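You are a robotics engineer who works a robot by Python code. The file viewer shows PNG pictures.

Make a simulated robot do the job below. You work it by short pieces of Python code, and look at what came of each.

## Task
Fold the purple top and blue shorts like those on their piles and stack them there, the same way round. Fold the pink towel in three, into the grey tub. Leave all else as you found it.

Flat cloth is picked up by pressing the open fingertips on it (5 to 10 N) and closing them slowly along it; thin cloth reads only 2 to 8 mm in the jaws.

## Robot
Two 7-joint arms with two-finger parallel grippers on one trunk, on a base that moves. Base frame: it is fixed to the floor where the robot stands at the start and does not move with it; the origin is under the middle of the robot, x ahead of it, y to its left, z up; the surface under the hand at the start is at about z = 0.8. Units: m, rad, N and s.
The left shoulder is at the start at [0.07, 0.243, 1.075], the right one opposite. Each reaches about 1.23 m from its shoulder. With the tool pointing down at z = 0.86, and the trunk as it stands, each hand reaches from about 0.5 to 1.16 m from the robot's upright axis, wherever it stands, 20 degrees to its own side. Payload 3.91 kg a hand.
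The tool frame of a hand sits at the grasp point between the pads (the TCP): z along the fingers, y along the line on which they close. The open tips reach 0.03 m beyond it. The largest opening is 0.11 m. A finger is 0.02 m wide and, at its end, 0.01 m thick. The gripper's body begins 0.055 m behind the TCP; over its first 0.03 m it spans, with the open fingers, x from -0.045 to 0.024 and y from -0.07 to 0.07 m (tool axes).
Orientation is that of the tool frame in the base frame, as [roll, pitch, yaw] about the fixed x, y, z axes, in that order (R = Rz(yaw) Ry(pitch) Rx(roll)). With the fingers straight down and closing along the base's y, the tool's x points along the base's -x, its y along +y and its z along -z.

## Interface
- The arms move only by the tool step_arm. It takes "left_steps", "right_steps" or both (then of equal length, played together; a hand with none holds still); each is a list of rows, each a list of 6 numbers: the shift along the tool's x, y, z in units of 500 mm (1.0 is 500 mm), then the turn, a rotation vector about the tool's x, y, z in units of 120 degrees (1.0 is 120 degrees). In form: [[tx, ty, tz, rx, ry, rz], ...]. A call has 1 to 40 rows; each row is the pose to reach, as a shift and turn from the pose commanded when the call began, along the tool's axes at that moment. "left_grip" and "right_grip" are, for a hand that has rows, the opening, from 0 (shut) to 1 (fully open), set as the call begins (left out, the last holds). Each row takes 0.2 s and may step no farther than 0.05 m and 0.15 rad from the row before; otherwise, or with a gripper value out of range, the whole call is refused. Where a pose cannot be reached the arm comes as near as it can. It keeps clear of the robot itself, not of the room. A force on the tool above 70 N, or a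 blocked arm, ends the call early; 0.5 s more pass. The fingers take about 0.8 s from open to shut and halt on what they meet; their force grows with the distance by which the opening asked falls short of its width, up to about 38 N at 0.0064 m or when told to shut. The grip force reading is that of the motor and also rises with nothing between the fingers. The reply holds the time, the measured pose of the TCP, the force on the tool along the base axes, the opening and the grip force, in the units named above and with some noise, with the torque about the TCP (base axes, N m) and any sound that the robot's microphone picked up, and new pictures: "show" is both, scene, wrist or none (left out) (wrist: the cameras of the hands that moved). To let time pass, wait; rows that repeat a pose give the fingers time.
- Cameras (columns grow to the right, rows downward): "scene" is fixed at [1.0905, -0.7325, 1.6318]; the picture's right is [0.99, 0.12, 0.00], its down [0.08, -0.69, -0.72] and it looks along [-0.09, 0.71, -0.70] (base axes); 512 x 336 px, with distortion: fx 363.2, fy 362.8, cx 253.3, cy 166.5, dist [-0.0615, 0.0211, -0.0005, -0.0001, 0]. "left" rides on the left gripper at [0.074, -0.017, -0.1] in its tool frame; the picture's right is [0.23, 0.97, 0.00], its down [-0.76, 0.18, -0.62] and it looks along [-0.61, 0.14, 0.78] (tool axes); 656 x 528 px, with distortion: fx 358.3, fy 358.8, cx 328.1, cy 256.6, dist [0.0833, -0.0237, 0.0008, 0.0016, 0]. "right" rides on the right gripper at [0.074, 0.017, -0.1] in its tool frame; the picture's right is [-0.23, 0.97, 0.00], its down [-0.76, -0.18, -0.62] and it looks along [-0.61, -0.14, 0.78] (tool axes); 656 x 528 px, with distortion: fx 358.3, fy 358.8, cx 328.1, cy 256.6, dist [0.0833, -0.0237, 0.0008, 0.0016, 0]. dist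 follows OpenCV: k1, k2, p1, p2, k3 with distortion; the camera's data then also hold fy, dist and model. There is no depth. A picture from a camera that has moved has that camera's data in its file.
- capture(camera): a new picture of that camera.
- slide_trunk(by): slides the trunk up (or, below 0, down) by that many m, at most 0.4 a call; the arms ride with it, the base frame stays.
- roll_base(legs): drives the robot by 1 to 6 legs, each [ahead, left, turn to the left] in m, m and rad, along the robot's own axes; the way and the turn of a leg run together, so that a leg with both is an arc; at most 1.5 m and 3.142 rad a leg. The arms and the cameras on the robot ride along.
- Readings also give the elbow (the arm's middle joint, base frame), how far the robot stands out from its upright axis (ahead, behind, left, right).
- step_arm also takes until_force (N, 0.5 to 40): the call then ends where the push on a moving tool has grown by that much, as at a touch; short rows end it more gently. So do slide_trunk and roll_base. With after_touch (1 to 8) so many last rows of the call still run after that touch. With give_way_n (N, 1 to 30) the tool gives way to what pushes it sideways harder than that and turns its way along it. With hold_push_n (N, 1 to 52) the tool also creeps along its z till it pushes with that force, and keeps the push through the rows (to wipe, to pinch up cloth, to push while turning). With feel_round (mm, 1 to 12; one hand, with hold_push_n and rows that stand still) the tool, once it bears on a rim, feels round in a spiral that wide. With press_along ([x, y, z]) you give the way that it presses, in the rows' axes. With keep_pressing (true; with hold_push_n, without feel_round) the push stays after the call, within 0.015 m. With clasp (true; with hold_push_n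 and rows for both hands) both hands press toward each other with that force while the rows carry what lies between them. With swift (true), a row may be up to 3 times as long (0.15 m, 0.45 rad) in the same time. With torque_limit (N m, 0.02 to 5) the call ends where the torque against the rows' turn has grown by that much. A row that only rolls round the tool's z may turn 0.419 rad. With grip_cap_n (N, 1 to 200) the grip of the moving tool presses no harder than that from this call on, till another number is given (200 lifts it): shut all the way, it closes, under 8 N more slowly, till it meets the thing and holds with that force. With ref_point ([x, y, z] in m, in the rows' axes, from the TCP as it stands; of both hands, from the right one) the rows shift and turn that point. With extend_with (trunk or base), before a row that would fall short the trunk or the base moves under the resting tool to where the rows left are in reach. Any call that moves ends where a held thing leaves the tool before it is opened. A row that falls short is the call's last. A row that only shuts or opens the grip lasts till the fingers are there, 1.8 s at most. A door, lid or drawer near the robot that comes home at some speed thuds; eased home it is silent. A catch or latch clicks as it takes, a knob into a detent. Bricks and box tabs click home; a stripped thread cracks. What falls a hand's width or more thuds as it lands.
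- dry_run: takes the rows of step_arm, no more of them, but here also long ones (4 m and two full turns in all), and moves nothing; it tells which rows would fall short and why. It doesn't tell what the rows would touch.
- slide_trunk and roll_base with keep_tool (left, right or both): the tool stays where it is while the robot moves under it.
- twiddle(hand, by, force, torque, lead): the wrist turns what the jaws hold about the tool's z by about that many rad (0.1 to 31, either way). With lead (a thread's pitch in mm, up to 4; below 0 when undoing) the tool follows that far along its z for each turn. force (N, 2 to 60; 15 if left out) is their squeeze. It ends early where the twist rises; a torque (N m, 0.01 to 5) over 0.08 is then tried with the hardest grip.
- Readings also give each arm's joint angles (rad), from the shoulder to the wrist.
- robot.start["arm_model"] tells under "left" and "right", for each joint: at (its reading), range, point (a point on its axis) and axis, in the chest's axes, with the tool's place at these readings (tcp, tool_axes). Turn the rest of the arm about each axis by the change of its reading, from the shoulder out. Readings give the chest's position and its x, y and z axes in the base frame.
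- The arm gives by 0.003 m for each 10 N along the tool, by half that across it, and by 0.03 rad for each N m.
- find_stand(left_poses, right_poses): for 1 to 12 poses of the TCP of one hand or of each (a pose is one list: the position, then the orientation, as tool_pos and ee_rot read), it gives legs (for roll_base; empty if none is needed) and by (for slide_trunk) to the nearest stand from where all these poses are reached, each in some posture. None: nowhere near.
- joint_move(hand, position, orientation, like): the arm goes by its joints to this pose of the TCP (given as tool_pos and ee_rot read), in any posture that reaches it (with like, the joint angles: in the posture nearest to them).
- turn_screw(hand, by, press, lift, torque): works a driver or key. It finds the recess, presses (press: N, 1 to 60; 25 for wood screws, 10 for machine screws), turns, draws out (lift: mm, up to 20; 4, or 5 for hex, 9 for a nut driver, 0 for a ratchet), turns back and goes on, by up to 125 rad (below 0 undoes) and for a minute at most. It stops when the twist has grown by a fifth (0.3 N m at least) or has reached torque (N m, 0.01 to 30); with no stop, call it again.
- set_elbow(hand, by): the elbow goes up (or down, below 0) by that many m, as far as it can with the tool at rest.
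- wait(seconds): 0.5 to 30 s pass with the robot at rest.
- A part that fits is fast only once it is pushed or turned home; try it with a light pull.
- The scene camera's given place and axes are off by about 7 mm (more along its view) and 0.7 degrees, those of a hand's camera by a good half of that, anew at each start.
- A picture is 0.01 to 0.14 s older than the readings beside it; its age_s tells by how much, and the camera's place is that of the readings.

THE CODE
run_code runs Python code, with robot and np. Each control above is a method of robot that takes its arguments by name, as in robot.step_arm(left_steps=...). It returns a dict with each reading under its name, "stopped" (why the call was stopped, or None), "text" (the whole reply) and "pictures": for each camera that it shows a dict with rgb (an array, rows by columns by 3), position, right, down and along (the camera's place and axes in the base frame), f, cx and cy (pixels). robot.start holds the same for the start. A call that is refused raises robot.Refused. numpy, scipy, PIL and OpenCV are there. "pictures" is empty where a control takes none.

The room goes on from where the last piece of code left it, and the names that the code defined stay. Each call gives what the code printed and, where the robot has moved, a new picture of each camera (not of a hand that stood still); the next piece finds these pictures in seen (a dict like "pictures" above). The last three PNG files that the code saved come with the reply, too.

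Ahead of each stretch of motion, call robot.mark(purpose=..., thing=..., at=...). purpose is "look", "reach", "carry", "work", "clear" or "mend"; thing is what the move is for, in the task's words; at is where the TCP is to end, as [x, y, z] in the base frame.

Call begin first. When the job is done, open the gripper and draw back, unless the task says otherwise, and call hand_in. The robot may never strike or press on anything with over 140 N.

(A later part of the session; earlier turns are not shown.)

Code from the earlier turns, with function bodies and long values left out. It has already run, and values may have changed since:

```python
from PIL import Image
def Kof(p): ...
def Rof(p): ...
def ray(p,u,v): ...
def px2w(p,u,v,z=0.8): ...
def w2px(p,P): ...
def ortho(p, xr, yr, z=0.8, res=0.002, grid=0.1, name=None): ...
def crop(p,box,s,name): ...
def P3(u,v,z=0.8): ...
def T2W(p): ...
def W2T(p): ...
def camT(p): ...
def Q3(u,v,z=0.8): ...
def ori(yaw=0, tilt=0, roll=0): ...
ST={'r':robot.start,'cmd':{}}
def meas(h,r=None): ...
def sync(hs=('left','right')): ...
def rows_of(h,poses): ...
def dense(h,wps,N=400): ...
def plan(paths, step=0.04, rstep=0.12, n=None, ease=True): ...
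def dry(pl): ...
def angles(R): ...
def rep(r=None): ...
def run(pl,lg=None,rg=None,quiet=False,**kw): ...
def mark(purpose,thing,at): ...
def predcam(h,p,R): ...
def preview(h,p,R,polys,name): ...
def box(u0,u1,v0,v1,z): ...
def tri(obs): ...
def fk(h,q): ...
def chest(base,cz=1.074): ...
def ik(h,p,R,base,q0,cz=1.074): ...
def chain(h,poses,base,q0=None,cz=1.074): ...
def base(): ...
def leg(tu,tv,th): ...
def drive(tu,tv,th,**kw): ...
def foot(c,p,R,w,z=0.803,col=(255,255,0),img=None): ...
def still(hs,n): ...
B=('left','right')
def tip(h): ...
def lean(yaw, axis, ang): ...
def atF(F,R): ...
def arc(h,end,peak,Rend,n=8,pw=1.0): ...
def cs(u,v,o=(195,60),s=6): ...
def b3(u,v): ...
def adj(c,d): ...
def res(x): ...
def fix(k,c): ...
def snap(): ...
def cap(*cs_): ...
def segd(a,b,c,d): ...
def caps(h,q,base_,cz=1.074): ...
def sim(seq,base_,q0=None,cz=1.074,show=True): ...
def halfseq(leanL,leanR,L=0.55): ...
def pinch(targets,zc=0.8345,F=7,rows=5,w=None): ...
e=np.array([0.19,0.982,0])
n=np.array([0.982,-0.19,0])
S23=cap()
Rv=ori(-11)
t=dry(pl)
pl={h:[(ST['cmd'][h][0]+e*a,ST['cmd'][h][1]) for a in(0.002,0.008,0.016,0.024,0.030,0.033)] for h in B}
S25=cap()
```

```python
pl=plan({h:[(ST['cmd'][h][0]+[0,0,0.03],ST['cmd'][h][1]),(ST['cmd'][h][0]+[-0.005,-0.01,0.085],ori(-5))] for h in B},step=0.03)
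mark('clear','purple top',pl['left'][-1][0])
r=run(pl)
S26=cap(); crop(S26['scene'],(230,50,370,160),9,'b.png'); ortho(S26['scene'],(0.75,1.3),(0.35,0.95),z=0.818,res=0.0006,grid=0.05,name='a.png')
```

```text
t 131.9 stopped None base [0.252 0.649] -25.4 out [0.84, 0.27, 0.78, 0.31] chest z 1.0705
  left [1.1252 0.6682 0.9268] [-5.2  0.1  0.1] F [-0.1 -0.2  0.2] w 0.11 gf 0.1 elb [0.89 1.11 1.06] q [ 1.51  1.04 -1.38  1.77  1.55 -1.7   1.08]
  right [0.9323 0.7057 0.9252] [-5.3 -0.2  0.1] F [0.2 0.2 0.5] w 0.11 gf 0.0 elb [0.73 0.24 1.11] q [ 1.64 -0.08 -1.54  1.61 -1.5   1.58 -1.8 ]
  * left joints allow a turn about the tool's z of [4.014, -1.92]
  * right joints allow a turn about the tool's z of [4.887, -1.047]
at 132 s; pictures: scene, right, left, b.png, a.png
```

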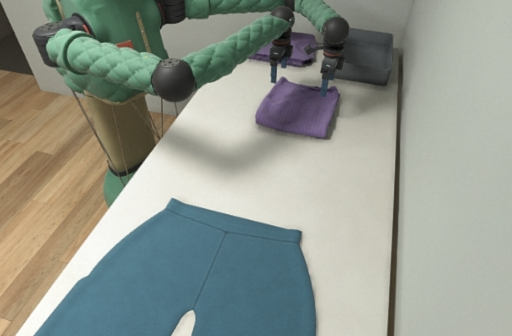

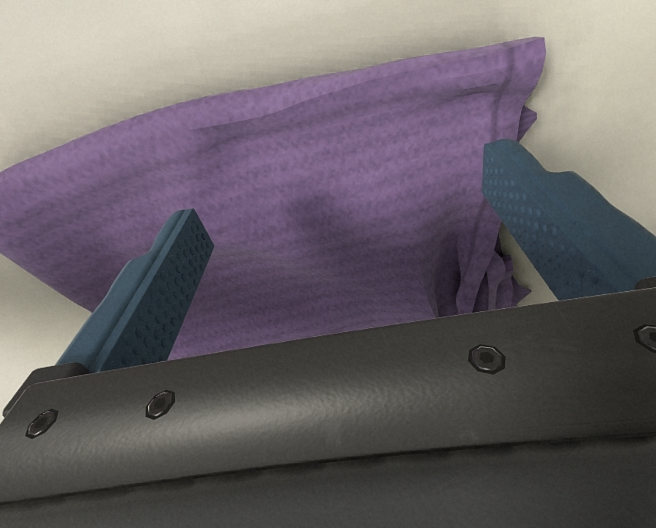

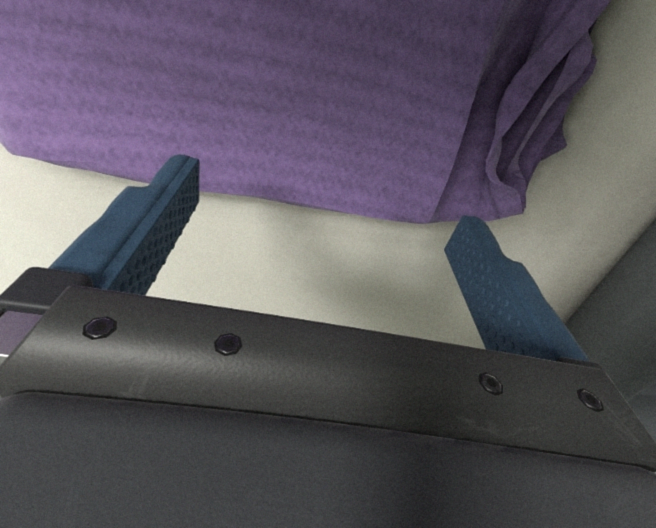

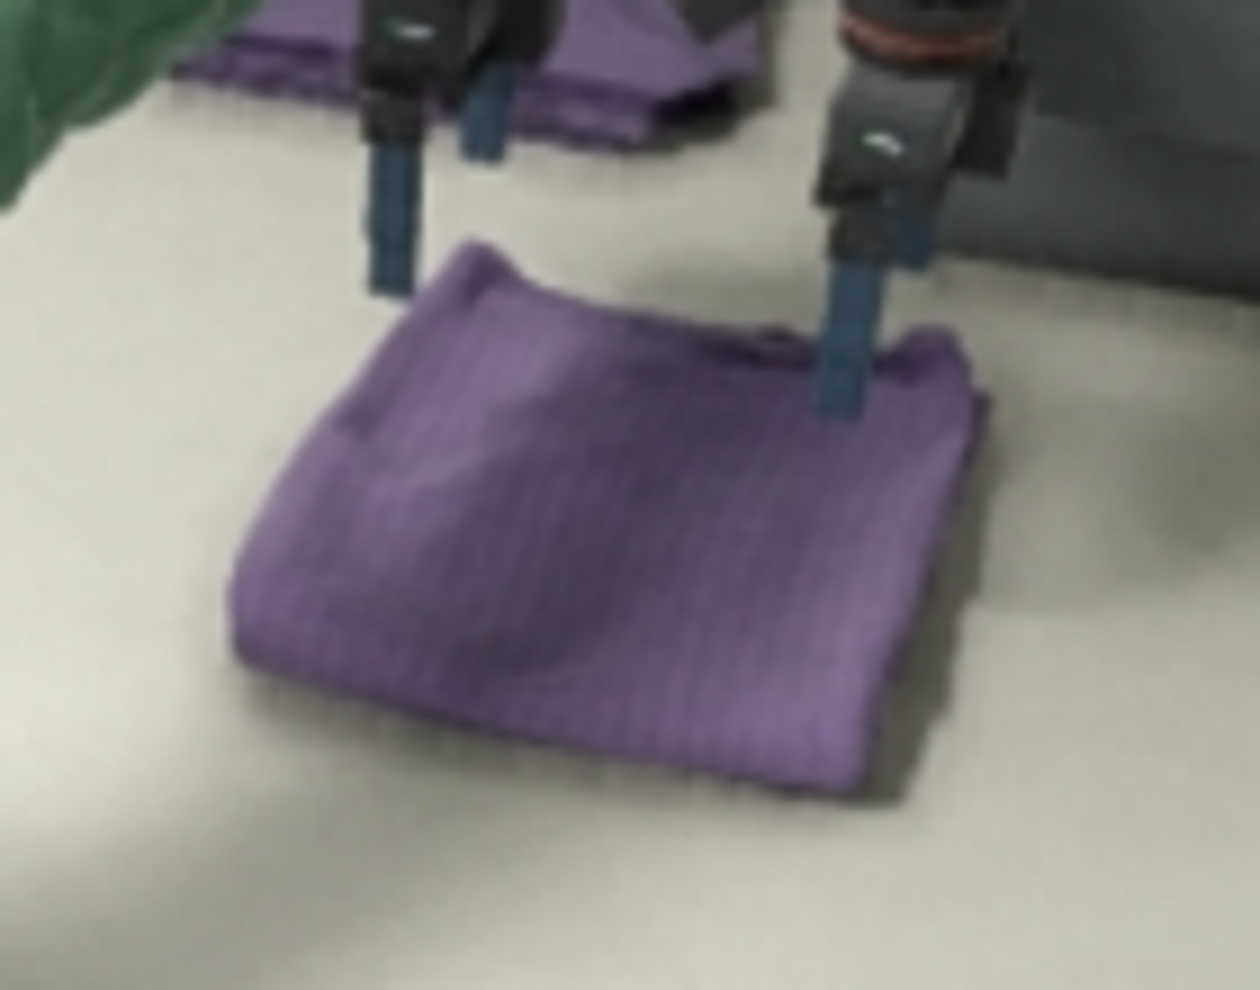

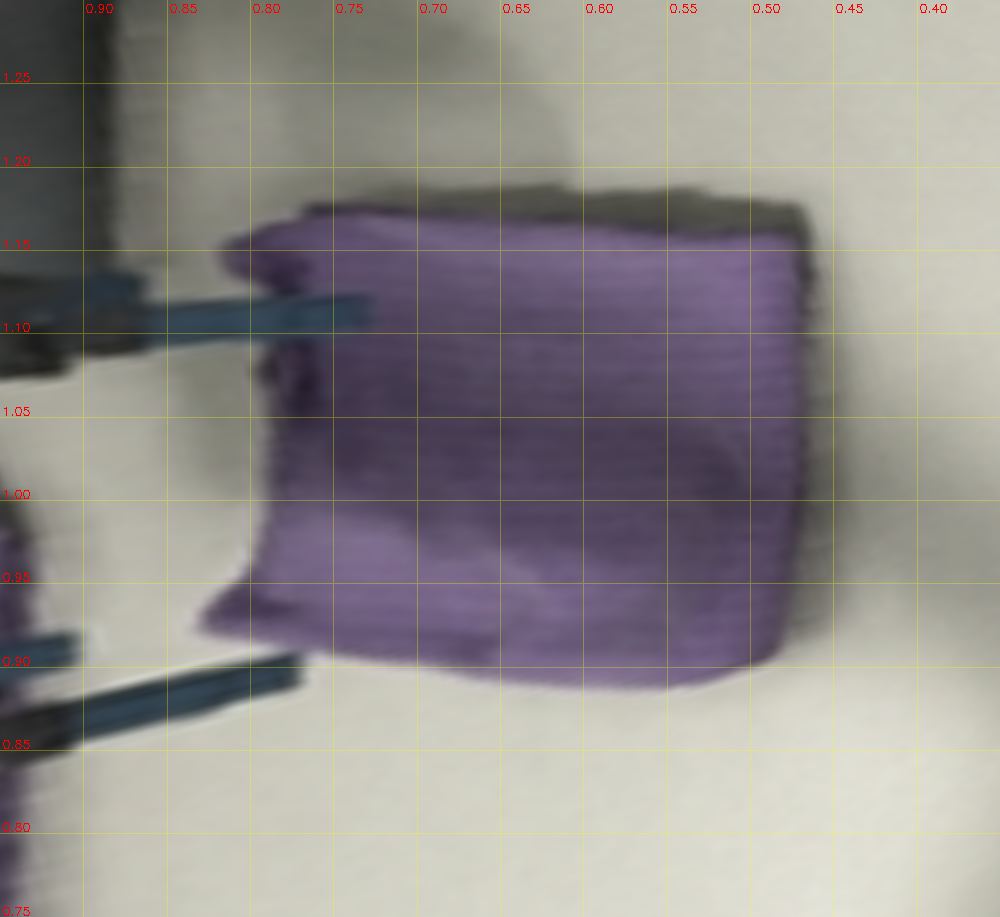

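```python
print('base',[px2w(S26['left'],u,v,0.824)[:2].round(3).tolist() for u,v in((432,220),(470,110),(500,10))])
for z in(0.84,0.855): print(z,'top',[px2w(S26['left'],u,v,z)[:2].round(3).tolist() for u,v in((487,170),(510,90),(590,30))],px2w(S26['scene'],*cs(935,328,(230,50),9),z).round(3))
print('shoulder',px2w(S26['left'],523,212,0.81).round(3),'neck',px2w(S26['left'],567,147,0.805).round(3))
print('near hem corner',tri([(S26['right'],543,38),(S26['scene'],*cs(470,242,(230,50),9))]))
```

```text
base [[1.17, 0.744], [1.099, 0.741], [1.056, 0.737]]
0.84 top [[1.125, 0.757], [1.084, 0.75], [1.058, 0.772]] [1.147 0.779 0.84 ]
0.855 top [[1.119, 0.749], [1.081, 0.743], [1.057, 0.763]] [1.148 0.755 0.855]
shoulder [1.163 0.81  0.81 ] neck [1.118 0.817 0.805]
near hem corner (array([0.92353326, 0.814718  , 0.82445238]), [0.0025, 0.0025])
at 132 s; pictures: none, as the robot has not moved
```

```python
Rv=ori(-3)
mark('mend','purple top',(1.127,0.772,0.848))
pl=plan({'left':[((1.125,0.712,0.90),Rv),((1.125,0.718,0.864),Rv)],'right':[((0.945,0.63,0.895),Rv),((0.945,0.615,0.840),Rv)]},step=0.03)
t=dry(pl); print(len(pl['left']),t)
if 'fall short' not in t:
    r=run(pl,lg=0,rg=1,quiet=True)
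    r=run(still(['right'],3),hold_push_n=4)
    pl=plan({'left':[((1.126,0.745,0.862),Rv),((1.127,0.768,0.858),Rv),((1.127,0.778,0.845),Rv)]},step=0.012)
    r=run(pl)
    S27=cap(); crop(S27['scene'],(230,50,370,160),9,'b.png')
```

```text
7 every row is in reach
t 134.8 stopped None base [0.252 0.649] -25.4 out [0.82, 0.27, 0.81, 0.32] chest z 1.073
  left [1.1243 0.718  0.8641] [-3.3 -0.1 -0. ] F [-0.2 -0.1  0.2] w 0.0 gf 25.6 elb [0.86 1.15 1.04] q [ 1.43  1.12 -1.41  1.8   1.51 -1.61  1.06]
  right [0.945  0.6146 0.8398] [-3.3  0.1  0.3] F [0.4 0.7 4. ] w 0.11 gf 0.1 elb [0.7  0.17 1.06] q [ 1.56  0.06 -1.62  1.67 -1.6   1.51 -1.92]
  * left_mean force [-0.26, -0.03, 0.33]
  * right_mean force [0.42, 0.53, 4.04]
  * right joints allow a turn about the tool's z of [4.887, -1.047]
t 136.6 stopped None base [0.252 0.649] -25.4 out [0.79, 0.27, 0.83, 0.32] chest z 1.073
  left [1.1266 0.7783 0.8451] [-3.3 -0.1 -0.1] F [-0.1 -0.6  0.7] w 0.0 gf 26.0 elb [0.83 1.19 1.04] q [ 1.39  1.21 -1.4   1.81  1.5  -1.58  0.98]
  right [0.9451 0.6147 0.8399] [-3.3  0.1  0.3] F [0.3 0.6 3.9] w 0.11 gf 0.0 elb [0.7  0.17 1.06] q [ 1.56  0.06 -1.62  1.67 -1.6   1.51 -1.92]
  * left joints allow a turn about the tool's z of [3.84, -1.92]
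at 137 s; pictures: scene, right, left, b.png
```

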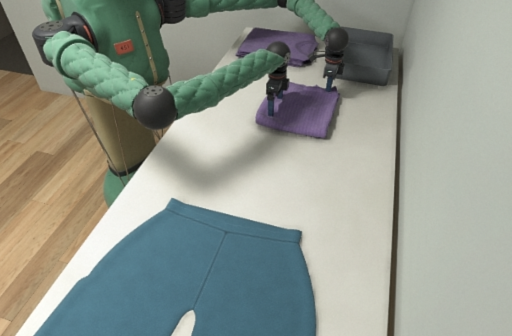

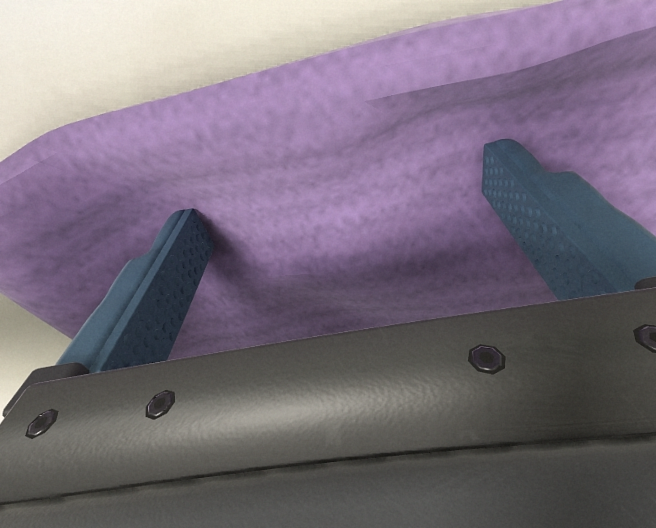

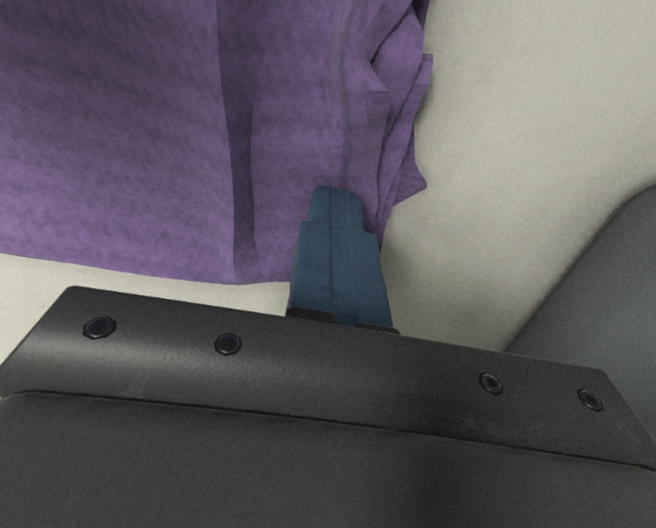

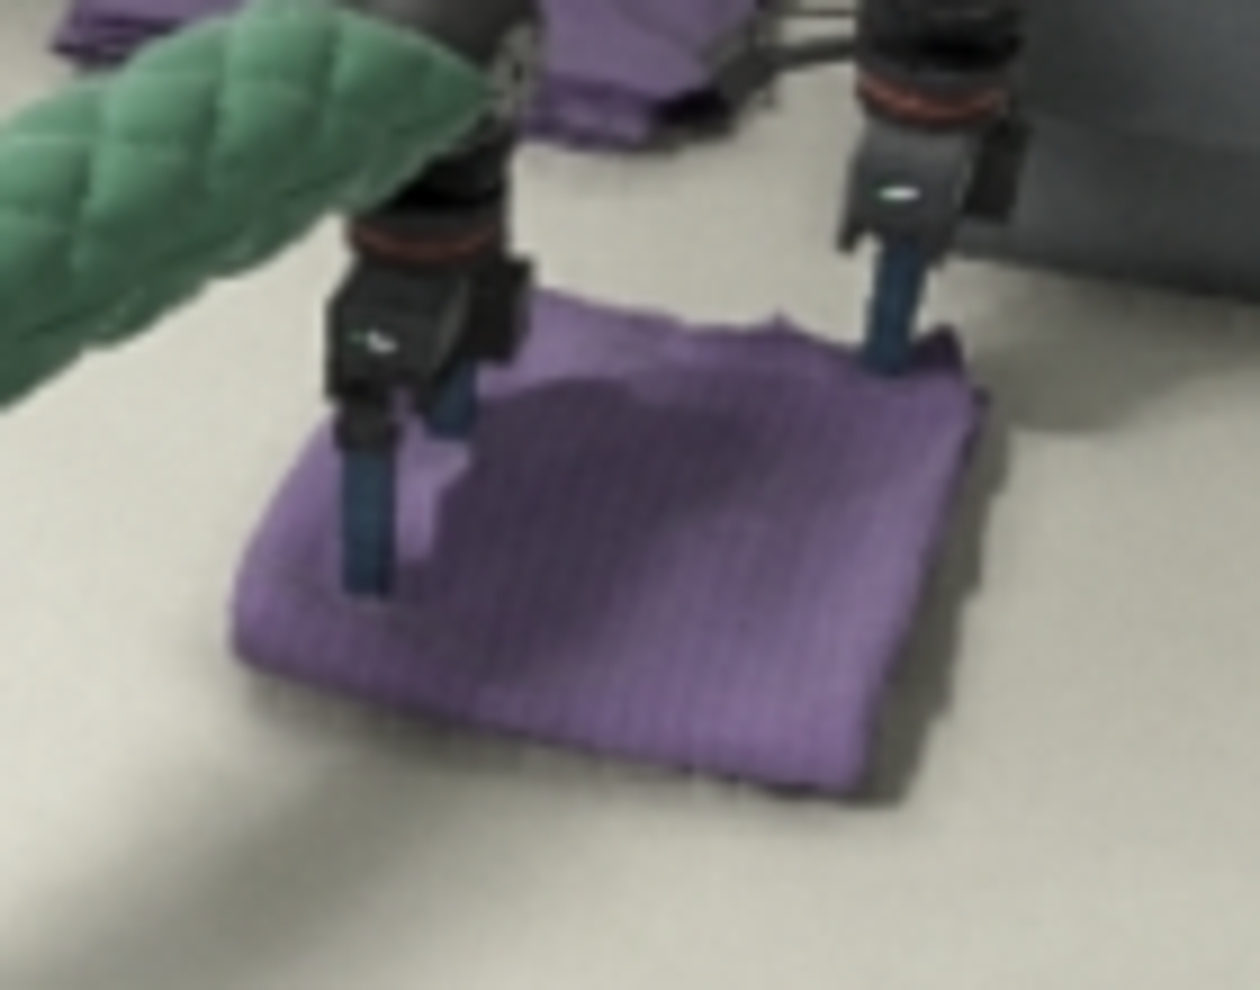

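```python
def pair(M,phi,ln,d=0.19,yaw0=-180):
    # hands' line at phi deg (0: left hand is the far one); ln>0: fingers point to the line's left normal
    a=np.array([np.cos(np.radians(phi)),np.sin(np.radians(phi)),0]); R=lean(yaw0+phi,a,ln)
    return atF(np.array(M)+a*d/2,R),atF(np.array(M)-a*d/2,R)
pre=[((np.array([1.127,0.65,0.92]),ori(-90)),(np.array([0.94,0.55,0.92]),ori(-90)))]
seqA=pre+[pair((1.033,0.485,0.812),-2,25),pair((1.02,0.60,1.02),0,10),pair((0.98,0.70,1.21),10,0)]
seqB=[pair((0.95,0.90,1.22),50,0),pair((1.02,1.10,1.20),90,-10),pair((0.825,1.10,1.035),90,-30),pair((0.69,1.10,0.85),90,-48),pair((0.63,1.10,0.90),90,-48)]
import itertools
best=[]
for b in itertools.product((0.05,0.13,0.2,0.27),(0.45,0.55,0.65),(10,25,40)):
    rows,q=sim(seqA+seqB,b,show=False)
    best.append((rows[:,0].max()+0.2*rows[:,1].max(),rows[:,2].min(),rows[:,3].max(),b,rows[:4,0].max(),rows[4:,0].max()))
for x in best: print(np.round(x[:3],3),x[3],np.round(x[4:],3))
```

```text
[ 0.422 -0.077  1.587] (0.05, 0.45, 10) [0.038 0.298]
[ 0.379 -0.065  1.545] (0.05, 0.45, 25) [0.108 0.266]
[ 0.321 -0.043  1.502] (0.05, 0.45, 40) [0.203 0.226]
[ 0.5   -0.058  1.617] (0.05, 0.55, 10) [0.065 0.353]
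[ 0.451 -0.042  1.563] (0.05, 0.55, 25) [0.146 0.318]
[ 0.391 -0.045  1.52 ] (0.05, 0.55, 40) [0.247 0.275]
[ 0.57  -0.036  1.613] (0.05, 0.65, 10) [0.102 0.403]
[ 0.515 -0.023  1.555] (0.05, 0.65, 25) [0.191 0.363]
[ 0.452 -0.019  1.516] (0.05, 0.65, 40) [0.296 0.318]
[ 0.103 -0.017  1.317] (0.13, 0.45, 10) [0.    0.072]
[ 0.429 -0.063  1.597] (0.13, 0.45, 25) [0.058 0.303]
[ 0.375 -0.039  1.549] (0.13, 0.45, 40) [0.155 0.264]
[ 0.026 -0.014  1.414] (0.13, 0.55, 10) [0.016 0.018]
[ 0.143 -0.044  1.42 ] (0.13, 0.55, 25) [0.1 0. ]
[ 0.451 -0.022  1.572] (0.13, 0.55, 40) [0.202 0.317]
[ 0.081 -0.01   1.52 ] (0.13, 0.65, 10) [0.057 0.   ]
[ 0.212 -0.013  1.521] (0.13, 0.65, 25) [0.149 0.   ]
[ 0.518 -0.024  1.572] (0.13, 0.65, 40) [0.254 0.365]
[0.066 0.004 1.322] (0.2, 0.45, 10) [0.    0.047]
[ 0.024 -0.018  1.316] (0.2, 0.45, 25) [0.017 0.   ]
[ 0.418 -0.036  1.593] (0.2, 0.45, 40) [0.116 0.295]
[0.    0.012 1.422] (0.2, 0.55, 10) [0. 0.]
[ 0.09  -0.008  1.413] (0.2, 0.55, 25) [0.063 0.   ]
[ 0.235 -0.014  1.4  ] (0.2, 0.55, 40) [0.165 0.   ]
[0.03  0.008 1.518] (0.2, 0.65, 10) [0.02  0.021]
[0.164 0.006 1.516] (0.2, 0.65, 25) [0.116 0.   ]
[ 0.312 -0.003  1.503] (0.2, 0.65, 40) [0.22 0.  ]
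[0.092 0.015 1.32 ] (0.27, 0.45, 10) [0.    0.065]
[0.    0.005 1.321] (0.27, 0.45, 25) [0. 0.]
[ 0.113 -0.01   1.303] (0.27, 0.45, 40) [0.079 0.   ]
[0.02  0.024 1.421] (0.27, 0.55, 10) [0.    0.013]
[0.041 0.006 1.42 ] (0.27, 0.55, 25) [0.029 0.   ]
[0.188 0.003 1.394] (0.27, 0.55, 40) [0.132 0.   ]
[0.07  0.026 1.523] (0.27, 0.65, 10) [0.   0.05]
[0.121 0.01  1.517] (0.27, 0.65, 25) [0.086 0.022]
[ 0.269 -0.007  1.497] (0.27, 0.65, 40) [0.189 0.   ]
at 137 s; pictures: none, as the robot has not moved
```

```python
for b in [(0.27,0.45,25),(0.27,0.47,18),(0.25,0.47,20)]:
    print(b); sim(seqA+seqB,b)
```

```text
(0.27, 0.45, 25)
  err 0.000 0.00 clear 0.061 vmax 1.02 elbL [0.72 0.94 1.07] elbR [0.93 0.05 1.11] qL [ 1.6  0.1 -1.5  1.2  1.5 -1.7 -0.9] qR [ 1.7  0.9 -1.6  2.1 -1.5  1.6  0.1]
  err 0.000 0.00 clear 0.020 vmax 0.82 elbL [0.77 0.74 1.08] elbR [ 0.84 -0.1   1.05] qL [ 1.6 -0.3 -1.8  1.   1.4 -1.7 -2.3] qR [ 1.5  1.2 -1.6  2.2 -1.6  1.1  1.5]
  err 0.000 0.00 clear 0.009 vmax 0.96 elbL [0.73 0.88 1.17] elbR [0.93 0.07 1.17] qL [ 1.7 -0.  -1.5  1.2  1.6 -1.8 -2.4] qR [ 1.8  0.9 -1.5  2.1 -1.3  1.5  1.7]
  err 0.000 0.00 clear 0.005 vmax 1.04 elbL [0.67 0.96 1.25] elbR [0.93 0.21 1.29] qL [ 1.9  0.2 -1.4  1.1  1.8 -1.9 -2.3] qR [ 2.   0.6 -1.5  1.8 -1.1  1.8  1.6]
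  err 0.000 0.00 clear 0.034 vmax 1.17 elbL [0.57 1.09 1.24] elbR [0.93 0.35 1.29] qL [ 1.9  0.5 -1.4  1.2  1.7 -2.  -1.9] qR [ 2.   0.3 -1.4  1.5 -1.2  1.9  0.9]
  err 0.000 0.00 clear 0.037 vmax 1.30 elbL [0.53 1.13 1.22] elbR [0.85 0.54 1.28] qL [ 1.9  0.6 -1.4  0.9  1.6 -1.8 -1.6] qR [ 2.  -0.1 -1.6  0.8 -1.4  1.8 -0.2]
  err 0.000 0.00 clear 0.037 vmax 1.32 elbL [0.23 1.24 1.1 ] elbR [0.87 0.53 1.26] qL [ 1.7  1.2 -1.4  1.8  1.6 -1.3 -1.4] qR [ 1.9 -0.  -1.7  1.5 -1.7  1.7  0.4]
  err 0.000 0.00 clear 0.037 vmax 1.30 elbL [0.03 1.2  1.07] elbR [0.81 0.64 1.19] qL [ 1.5  1.6 -1.6  2.1  1.4 -0.6 -1.4] qR [ 1.8 -0.3 -1.9  1.7 -1.9  1.8  0.8]
  err 0.000 0.00 clear 0.037 vmax 1.30 elbL [-0.03  1.17  1.08] elbR [0.78 0.65 1.22] qL [ 1.5  1.7 -1.6  2.2  1.5 -0.7 -1.5] qR [ 1.9 -0.3 -1.8  1.7 -1.9  1.8  0.8]
(0.27, 0.47, 18)
  err 0.000 0.00 clear 0.063 vmax 1.05 elbL [0.74 0.97 1.07] elbR [0.91 0.05 1.12] qL [ 1.5  0.2 -1.5  1.3  1.5 -1.7 -0.8] qR [ 1.7  0.8 -1.6  2.1 -1.5  1.6  0. ]
  err 0.000 0.00 clear 0.025 vmax 0.84 elbL [0.8  0.76 1.08] elbR [ 0.82 -0.09  1.05] qL [ 1.6 -0.2 -1.7  1.1  1.4 -1.8 -2.2] qR [ 1.5  1.1 -1.6  2.2 -1.6  1.1  1.4]
  err 0.000 0.00 clear 0.015 vmax 0.99 elbL [0.76 0.91 1.17] elbR [0.91 0.07 1.17] qL [ 1.7  0.1 -1.5  1.3  1.6 -1.8 -2.3] qR [ 1.8  0.7 -1.5  2.  -1.3  1.5  1.6]
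  err 0.000 0.00 clear 0.012 vmax 1.07 elbL [0.7  0.99 1.24] elbR [0.9 0.2 1.3] qL [ 1.9  0.3 -1.4  1.3  1.8 -1.9 -2.3] qR [ 2.   0.5 -1.4  1.7 -1.1  1.8  1.5]
  err 0.000 0.00 clear 0.037 vmax 1.21 elbL [0.58 1.13 1.24] elbR [0.9  0.35 1.29] qL [ 1.9  0.6 -1.4  1.3  1.8 -2.  -1.8] qR [ 2.   0.2 -1.4  1.5 -1.2  1.8  0.8]
  err 0.000 0.00 clear 0.037 vmax 1.30 elbL [0.52 1.18 1.21] elbR [0.82 0.55 1.28] qL [ 1.9  0.8 -1.5  1.1  1.6 -1.8 -1.5] qR [ 2.  -0.2 -1.5  0.7 -1.4  1.8 -0.3]
  err 0.000 0.00 clear 0.037 vmax 1.34 elbL [0.23 1.26 1.1 ] elbR [0.85 0.52 1.26] qL [ 1.8  1.4 -1.5  1.9  1.6 -1.3 -1.4] qR [ 1.9 -0.1 -1.7  1.5 -1.7  1.6  0.3]
  err 0.000 0.00 clear 0.037 vmax 1.30 elbL [0.03 1.21 1.06] elbR [0.8  0.63 1.19] qL [ 1.6  1.8 -1.8  2.2  1.3 -0.6 -1.4] qR [ 1.8 -0.4 -1.9  1.7 -2.   1.7  0.8]
  err 0.007 0.02 clear 0.043 vmax 1.30 elbL [-0.03  1.18  1.06] elbR [0.8  0.63 1.13] qL [ 1.7  1.9 -1.7  2.3  1.5 -0.7 -1.5] qR [ 1.7 -0.4 -1.7  1.7 -2.1  2.   0.7]
(0.25, 0.47, 20)
  err 0.000 0.00 clear 0.063 vmax 1.03 elbL [0.73 0.95 1.07] elbR [0.89 0.05 1.11] qL [ 1.6  0.1 -1.5  1.2  1.5 -1.7 -0.9] qR [ 1.7  0.8 -1.6  2.  -1.5  1.6 -0. ]
  err 0.000 0.00 clear 0.020 vmax 0.82 elbL [0.77 0.74 1.08] elbR [ 0.81 -0.09  1.05] qL [ 1.6 -0.2 -1.8  1.   1.4 -1.7 -2.3] qR [ 1.5  1.1 -1.6  2.2 -1.6  1.1  1.4]
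  err 0.000 0.00 clear 0.010 vmax 0.97 elbL [0.74 0.89 1.17] elbR [0.89 0.07 1.17] qL [ 1.7  0.  -1.5  1.2  1.6 -1.8 -2.4] qR [ 1.8  0.8 -1.5  2.  -1.3  1.5  1.6]
  err 0.000 0.00 clear 0.007 vmax 1.05 elbL [0.68 0.97 1.25] elbR [0.89 0.2  1.29] qL [ 1.9  0.2 -1.4  1.2  1.8 -1.9 -2.3] qR [ 2.   0.5 -1.5  1.7 -1.1  1.8  1.5]
  err 0.000 0.00 clear 0.036 vmax 1.19 elbL [0.57 1.11 1.24] elbR [0.89 0.35 1.29] qL [ 1.9  0.5 -1.4  1.2  1.7 -2.  -1.9] qR [ 2.   0.2 -1.4  1.4 -1.2  1.9  0.8]
  err 0.000 0.00 clear 0.037 vmax 1.30 elbL [0.52 1.16 1.22] elbR [0.81 0.56 1.28] qL [ 1.9  0.7 -1.4  1.   1.6 -1.8 -1.6] qR [ 2.  -0.2 -1.6  0.7 -1.4  1.8 -0.3]
  err 0.000 0.00 clear 0.037 vmax 1.34 elbL [0.23 1.26 1.1 ] elbR [0.84 0.52 1.26] qL [ 1.7  1.3 -1.4  1.8  1.6 -1.3 -1.4] qR [ 1.9 -0.1 -1.7  1.5 -1.7  1.6  0.3]
  err 0.000 0.00 clear 0.037 vmax 1.31 elbL [0.03 1.23 1.07] elbR [0.79 0.63 1.2 ] qL [ 1.5  1.7 -1.7  2.1  1.3 -0.6 -1.3] qR [ 1.8 -0.3 -1.9  1.7 -2.   1.7  0.8]
  err 0.000 0.00 clear 0.037 vmax 1.30 elbL [-0.03  1.19  1.07] elbR [0.76 0.64 1.22] qL [ 1.6  1.8 -1.6  2.2  1.4 -0.7 -1.5] qR [ 1.9 -0.4 -1.8  1.7 -1.9  1.8  0.8]
at 137 s; pictures: none, as the robot has not moved
```

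```python
b=tuple(base())
seqA=pre+[pair((1.033,0.485,0.812),-2,22),pair((1.025,0.58,1.02),-2,8),pair((1.02,0.66,1.22),-2,0)]
rows,q=sim(seqA,b)
pl=plan({'left':[((1.127,0.775,0.885),ori(-10)),seqA[0][0],seqA[1][0]],'right':[((0.945,0.615,0.885),ori(-10)),seqA[0][1],seqA[1][1]]},rstep=0.14); print(len(pl['left']),dry(pl))
```

```text
err 0.000 0.00 clear 0.063 vmax 1.17 elbL [0.9  1.09 1.05] elbR [0.68 0.12 1.12] qL [ 1.5  1.  -1.4  1.7  1.5 -1.7 -0.4] qR [ 1.7  0.2 -1.6  1.7 -1.5  1.5 -0.5]
  err 0.000 0.00 clear 0.037 vmax 0.95 elbL [0.96 0.87 1.06] elbR [0.61 0.03 1.04] qL [ 1.5  0.6 -1.6  1.4  1.4 -1.9 -1.9] qR [ 1.5  0.4 -1.6  1.7 -1.4  1.2  0.9]
  err 0.000 0.00 clear 0.036 vmax 1.08 elbL [0.93 1.   1.13] elbR [0.66 0.13 1.2 ] qL [ 1.7  0.8 -1.4  1.6  1.6 -1.9 -1.9] qR [ 1.8  0.2 -1.5  1.7 -1.3  1.5  1.1]
  err 0.000 0.00 clear 0.027 vmax 1.13 elbL [0.89 1.05 1.23] elbR [0.67 0.25 1.33] qL [ 2.   0.9 -1.5  1.5  1.8 -2.  -2. ] qR [ 2.1 -0.  -1.4  1.4 -1.1  1.8  1.1]
25 every row is in reach
at 137 s; pictures: scene
```

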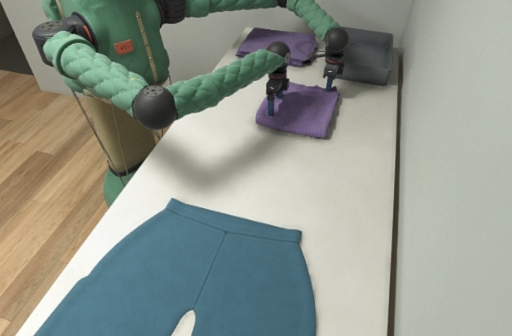

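```python
hov=pair((1.033,0.48,0.875),-2,22)
pl=plan({'left':[((1.127,0.775,0.89),ori(-8)),((1.128,0.64,0.93),ori(-92)),hov[0]],'right':[((0.945,0.615,0.89),ori(-8)),((0.94,0.55,0.93),ori(-92)),hov[1]]},rstep=0.145); t=dry(pl); print(len(pl['left']),t)
if 'fall short' not in t:
    mark('reach','purple top',(1.128,0.475,0.84))
    r=run({h:p[:3] for h,p in pl.items()},quiet=True) if False else None
    r=run(pl,lg=0.5)
    S28=cap(); crop(S28['scene'],(230,50,370,160),9,'b.png'); ortho(S28['scene'],(0.75,1.3),(0.35,0.95),z=0.812,res=0.0006,grid=0.05,name='a.png')
```

```text
25 every row is in reach
t 142.3 stopped None base [0.252 0.649] -25.4 out [0.97, 0.27, 0.6, 0.48] chest z 1.0716
  left [1.1265 0.4656 0.9024] [178.   -0.  -22.2] F [-0.4 -0.1  0.4] w 0.0554 gf 0.1 elb [0.96 0.87 1.15] q [ 1.74  0.56 -1.8   1.47  1.61 -1.81 -1.86]
  right [0.9389 0.4726 0.9026] [178.3   0.4 -21.9] F [-0.1 -0.1  0.3] w 0.11 gf 0.0 elb [0.6  0.02 1.07] q [ 1.57  0.39 -1.54  1.77 -1.35  1.29  0.94]
  * left joints allow a turn about the tool's z of [1.047, -4.887]
  * right joints allow a turn about the tool's z of [2.967, -3.84]
at 142 s; pictures: scene, right, left, b.png, a.png
```

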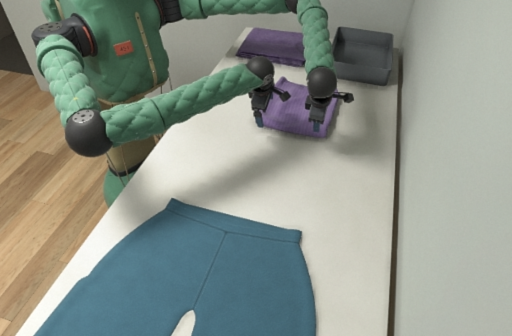

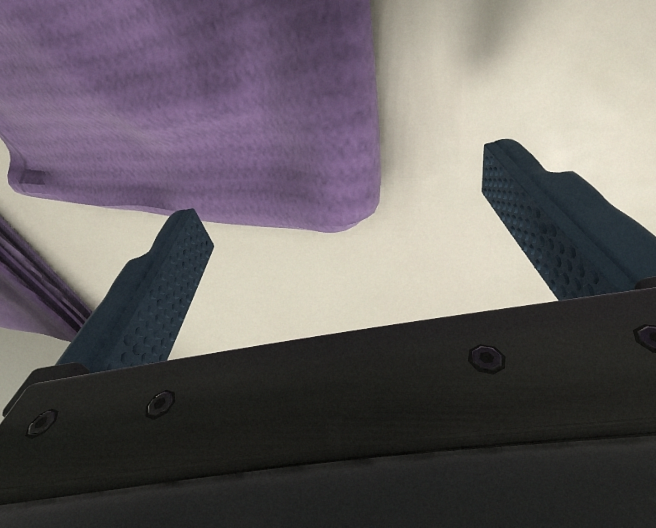

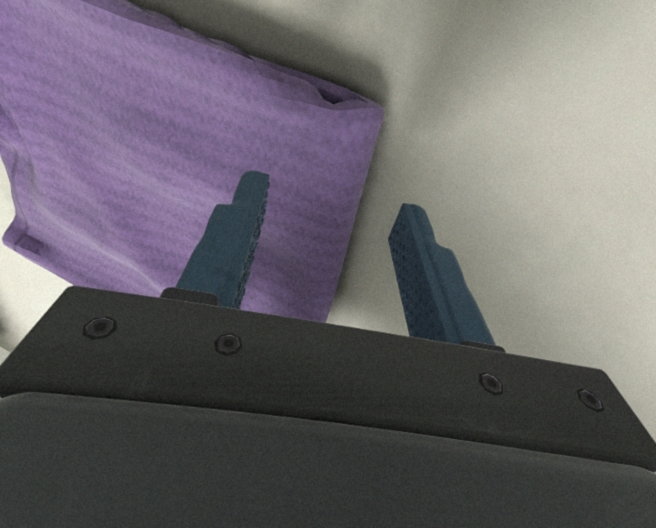

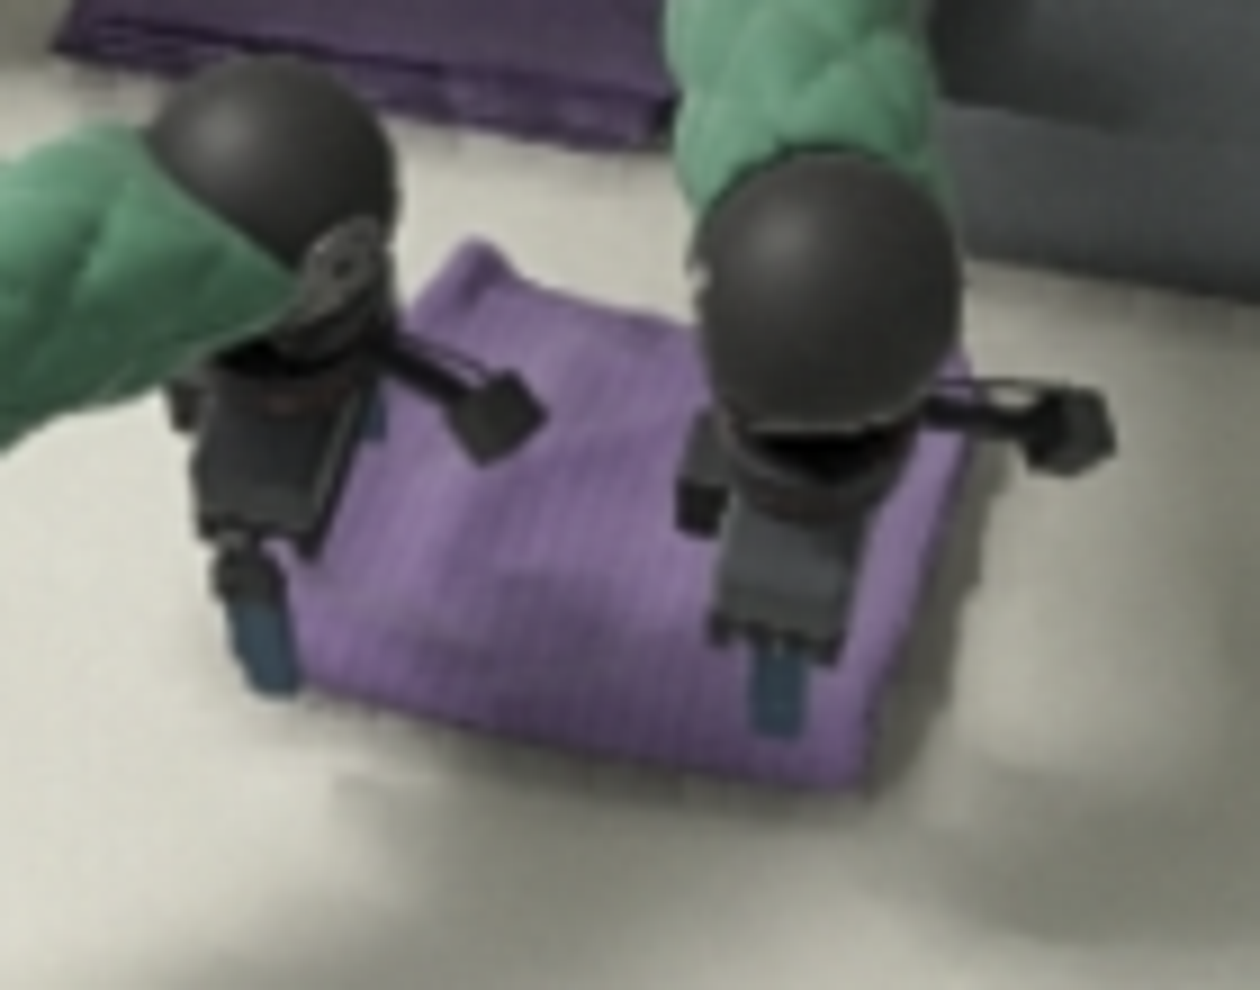

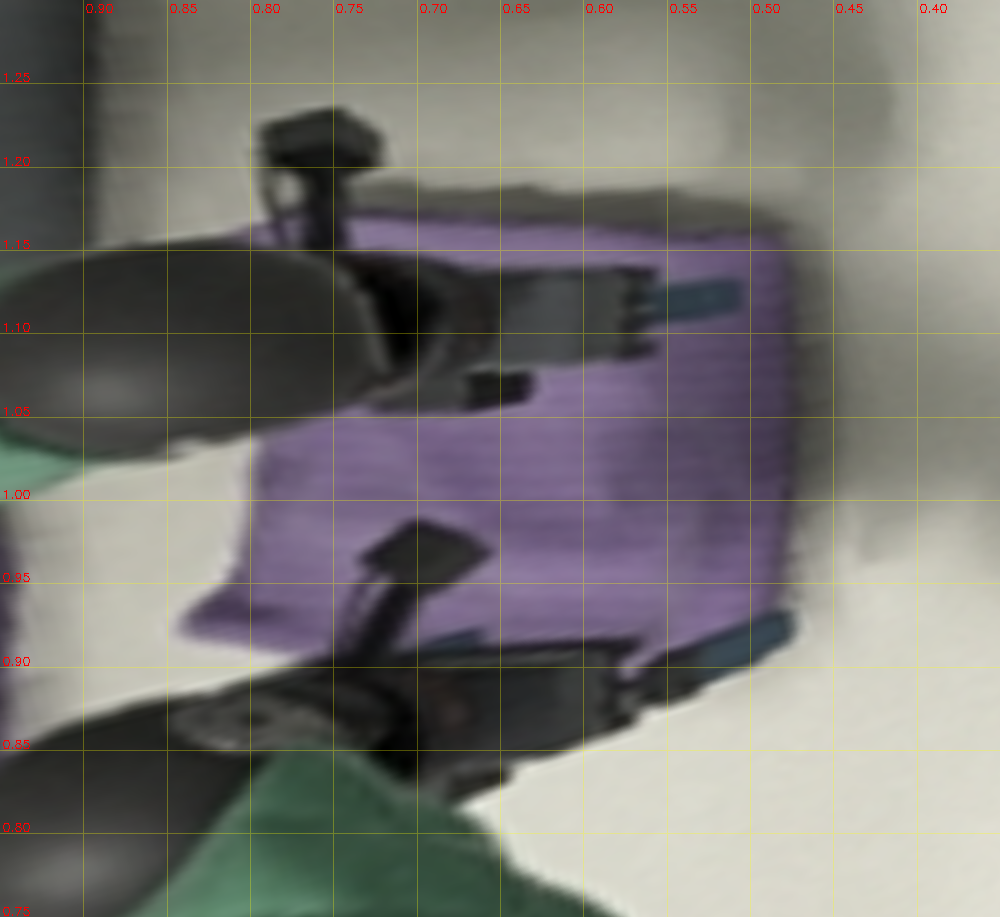

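```python
for h,pp in(('left',[(383,108),(368,170),(350,240),(329,322)]),('right',[(374,2),(377,80),(380,140),(381,195)])):
    print(h,S28[h]['position'].round(3))
    for z in(0.815,0.83): print(z,[px2w(S28[h],u,v,z)[:2].round(3).tolist() for u,v in pp])
print([px2w(S26['scene'],*cs(u,v,(230,50),9),0.806)[:2].round(3).tolist() for u,v in((245,662),(330,690),(500,735),(750,778),(850,788))])
print('far corner',tri([(S28['left'],383,108),(S26['scene'],*cs(865,760,(230,50),9))]))
print('near corner top',tri([(S28['right'],340,232),(S26['scene'],*cs(232,580,(230,50),9))]))
crop(S28['left'],(200,20,440,200),5,'a.png'); crop(S28['right'],(160,0,420,260),4,'b.png')
```

```text
left [1.201 0.441 1.005]
0.815 [[1.155, 0.479], [1.122, 0.477], [1.074, 0.476], [0.997, 0.474]]
0.83 [[1.159, 0.476], [1.129, 0.474], [1.084, 0.473], [1.013, 0.471]]
right [1.012 0.42  0.989]
0.815 [[0.996, 0.474], [0.967, 0.478], [0.939, 0.481], [0.906, 0.486]]
0.83 [[0.997, 0.47], [0.971, 0.473], [0.945, 0.476], [0.915, 0.481]]
[[0.906, 0.5], [0.944, 0.492], [1.017, 0.483], [1.118, 0.484], [1.156, 0.489]]
far corner (array([1.16023881, 0.47483072, 0.83300595]), [0.0006, 0.0006])
near corner top (array([0.89919809, 0.50408023, 0.84257973]), [0.0002, 0.0002])
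at 142 s; pictures: a.png, b.png
```

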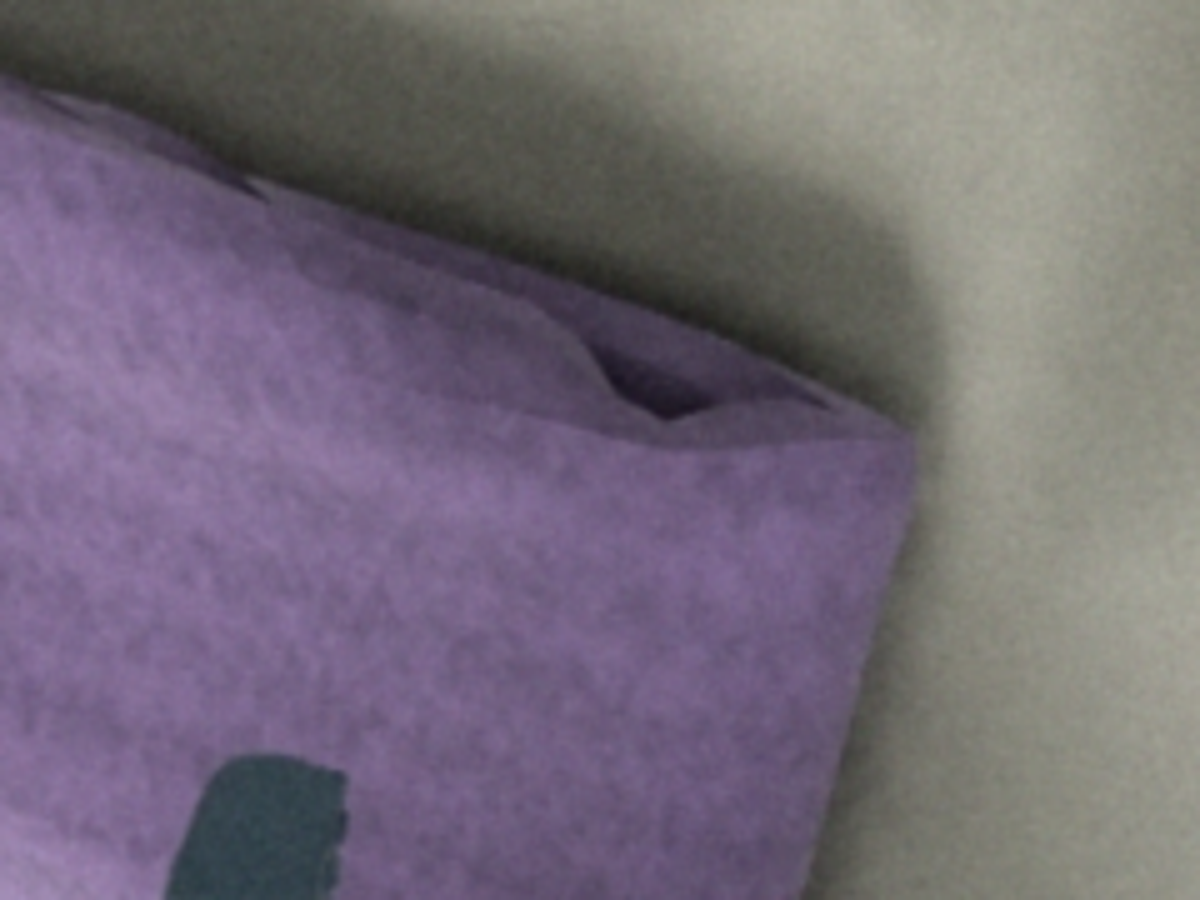

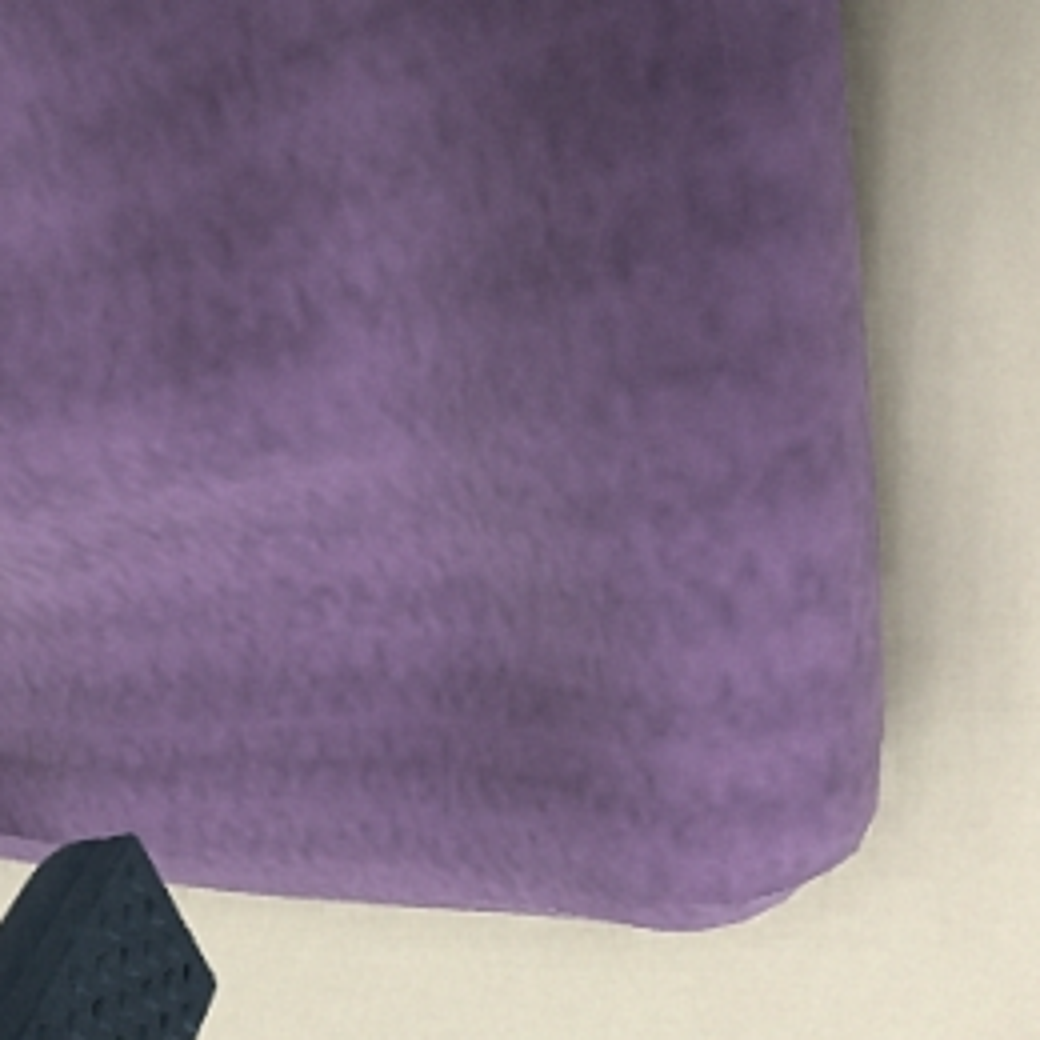

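```python
Rg=lean(-181,(1,-0.02,0),24); zt=Rg[:,2]
FL=np.array([1.126,0.503,0.8158]); FR=np.array([0.938,0.508,0.8158])
pl=plan({'left':[atF(FL-0.04*zt,Rg),atF(FL,Rg)],'right':[atF(FR-0.04*zt,Rg),atF(FR,Rg)]},step=0.015); t=dry(pl); print(len(pl['left']),t)
if 'fall short' not in t:
    r=run(pl,lg=0.41,rg=0.41)
    Sa=cap('left','right')
    r=run(still(B,1),lg=0,rg=0,grip_cap_n=7.9)
    Image.fromarray(np.hstack([Sa['left']['rgb'][:330,100:560],Sa['right']['rgb'][:330,100:560]])).save('a.png')
    S29=cap(); crop(S29['scene'],(230,50,370,160),9,'b.png')
```

```text
7 every row is in reach
t 144.1 stopped None base [0.252 0.649] -25.4 out [0.96, 0.27, 0.61, 0.47] chest z 1.0744
  left [1.125  0.4904 0.8427] [179.   -0.2 -24.1] F [-0.3 -0.2  0.3] w 0.0454 gf 0.1 elb [0.96 0.88 1.12] q [ 1.69  0.59 -1.84  1.5   1.56 -1.78 -1.83]
  right [0.9382 0.4953 0.8431] [178.8   0.3 -23.8] F [-0.2 -0.1  0.4] w 0.0451 gf 0.1 elb [0.61 0.03 1.04] q [ 1.5   0.36 -1.57  1.77 -1.41  1.22  0.93]
  * left joints allow a turn about the tool's z of [1.047, -4.887]
  * right joints allow a turn about the tool's z of [2.094, -3.84]
t 147.4 stopped None base [0.252 0.649] -25.4 out [0.96, 0.27, 0.61, 0.47] chest z 1.0742
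  left [1.1251 0.4907 0.8433] [ 1.791e+02 -1.000e-01 -2.430e+01] F [-0.8  0.4  2.9] w 0.0097 gf 8.7 elb [0.96 0.88 1.12] q [ 1.69  0.59 -1.84  1.5   1.56 -1.78 -1.83]
  right [0.938  0.4957 0.8428] [178.9   0.2 -23.8] F [0.1 0.  1.3] w 0.0108 gf 8.4 elb [0.61 0.03 1.03] q [ 1.49  0.36 -1.57  1.77 -1.41  1.21  0.93]
  * left_mean force [-0.32, 0.09, 1.2]
  * right_mean force [-0.16, -0.02, 0.63]
  * left joints allow a turn about the tool's z of [1.047, -4.887]
  * right joints allow a turn about the tool's z of [2.094, -3.84]
at 148 s; pictures: scene, right, left, a.png, b.png
```

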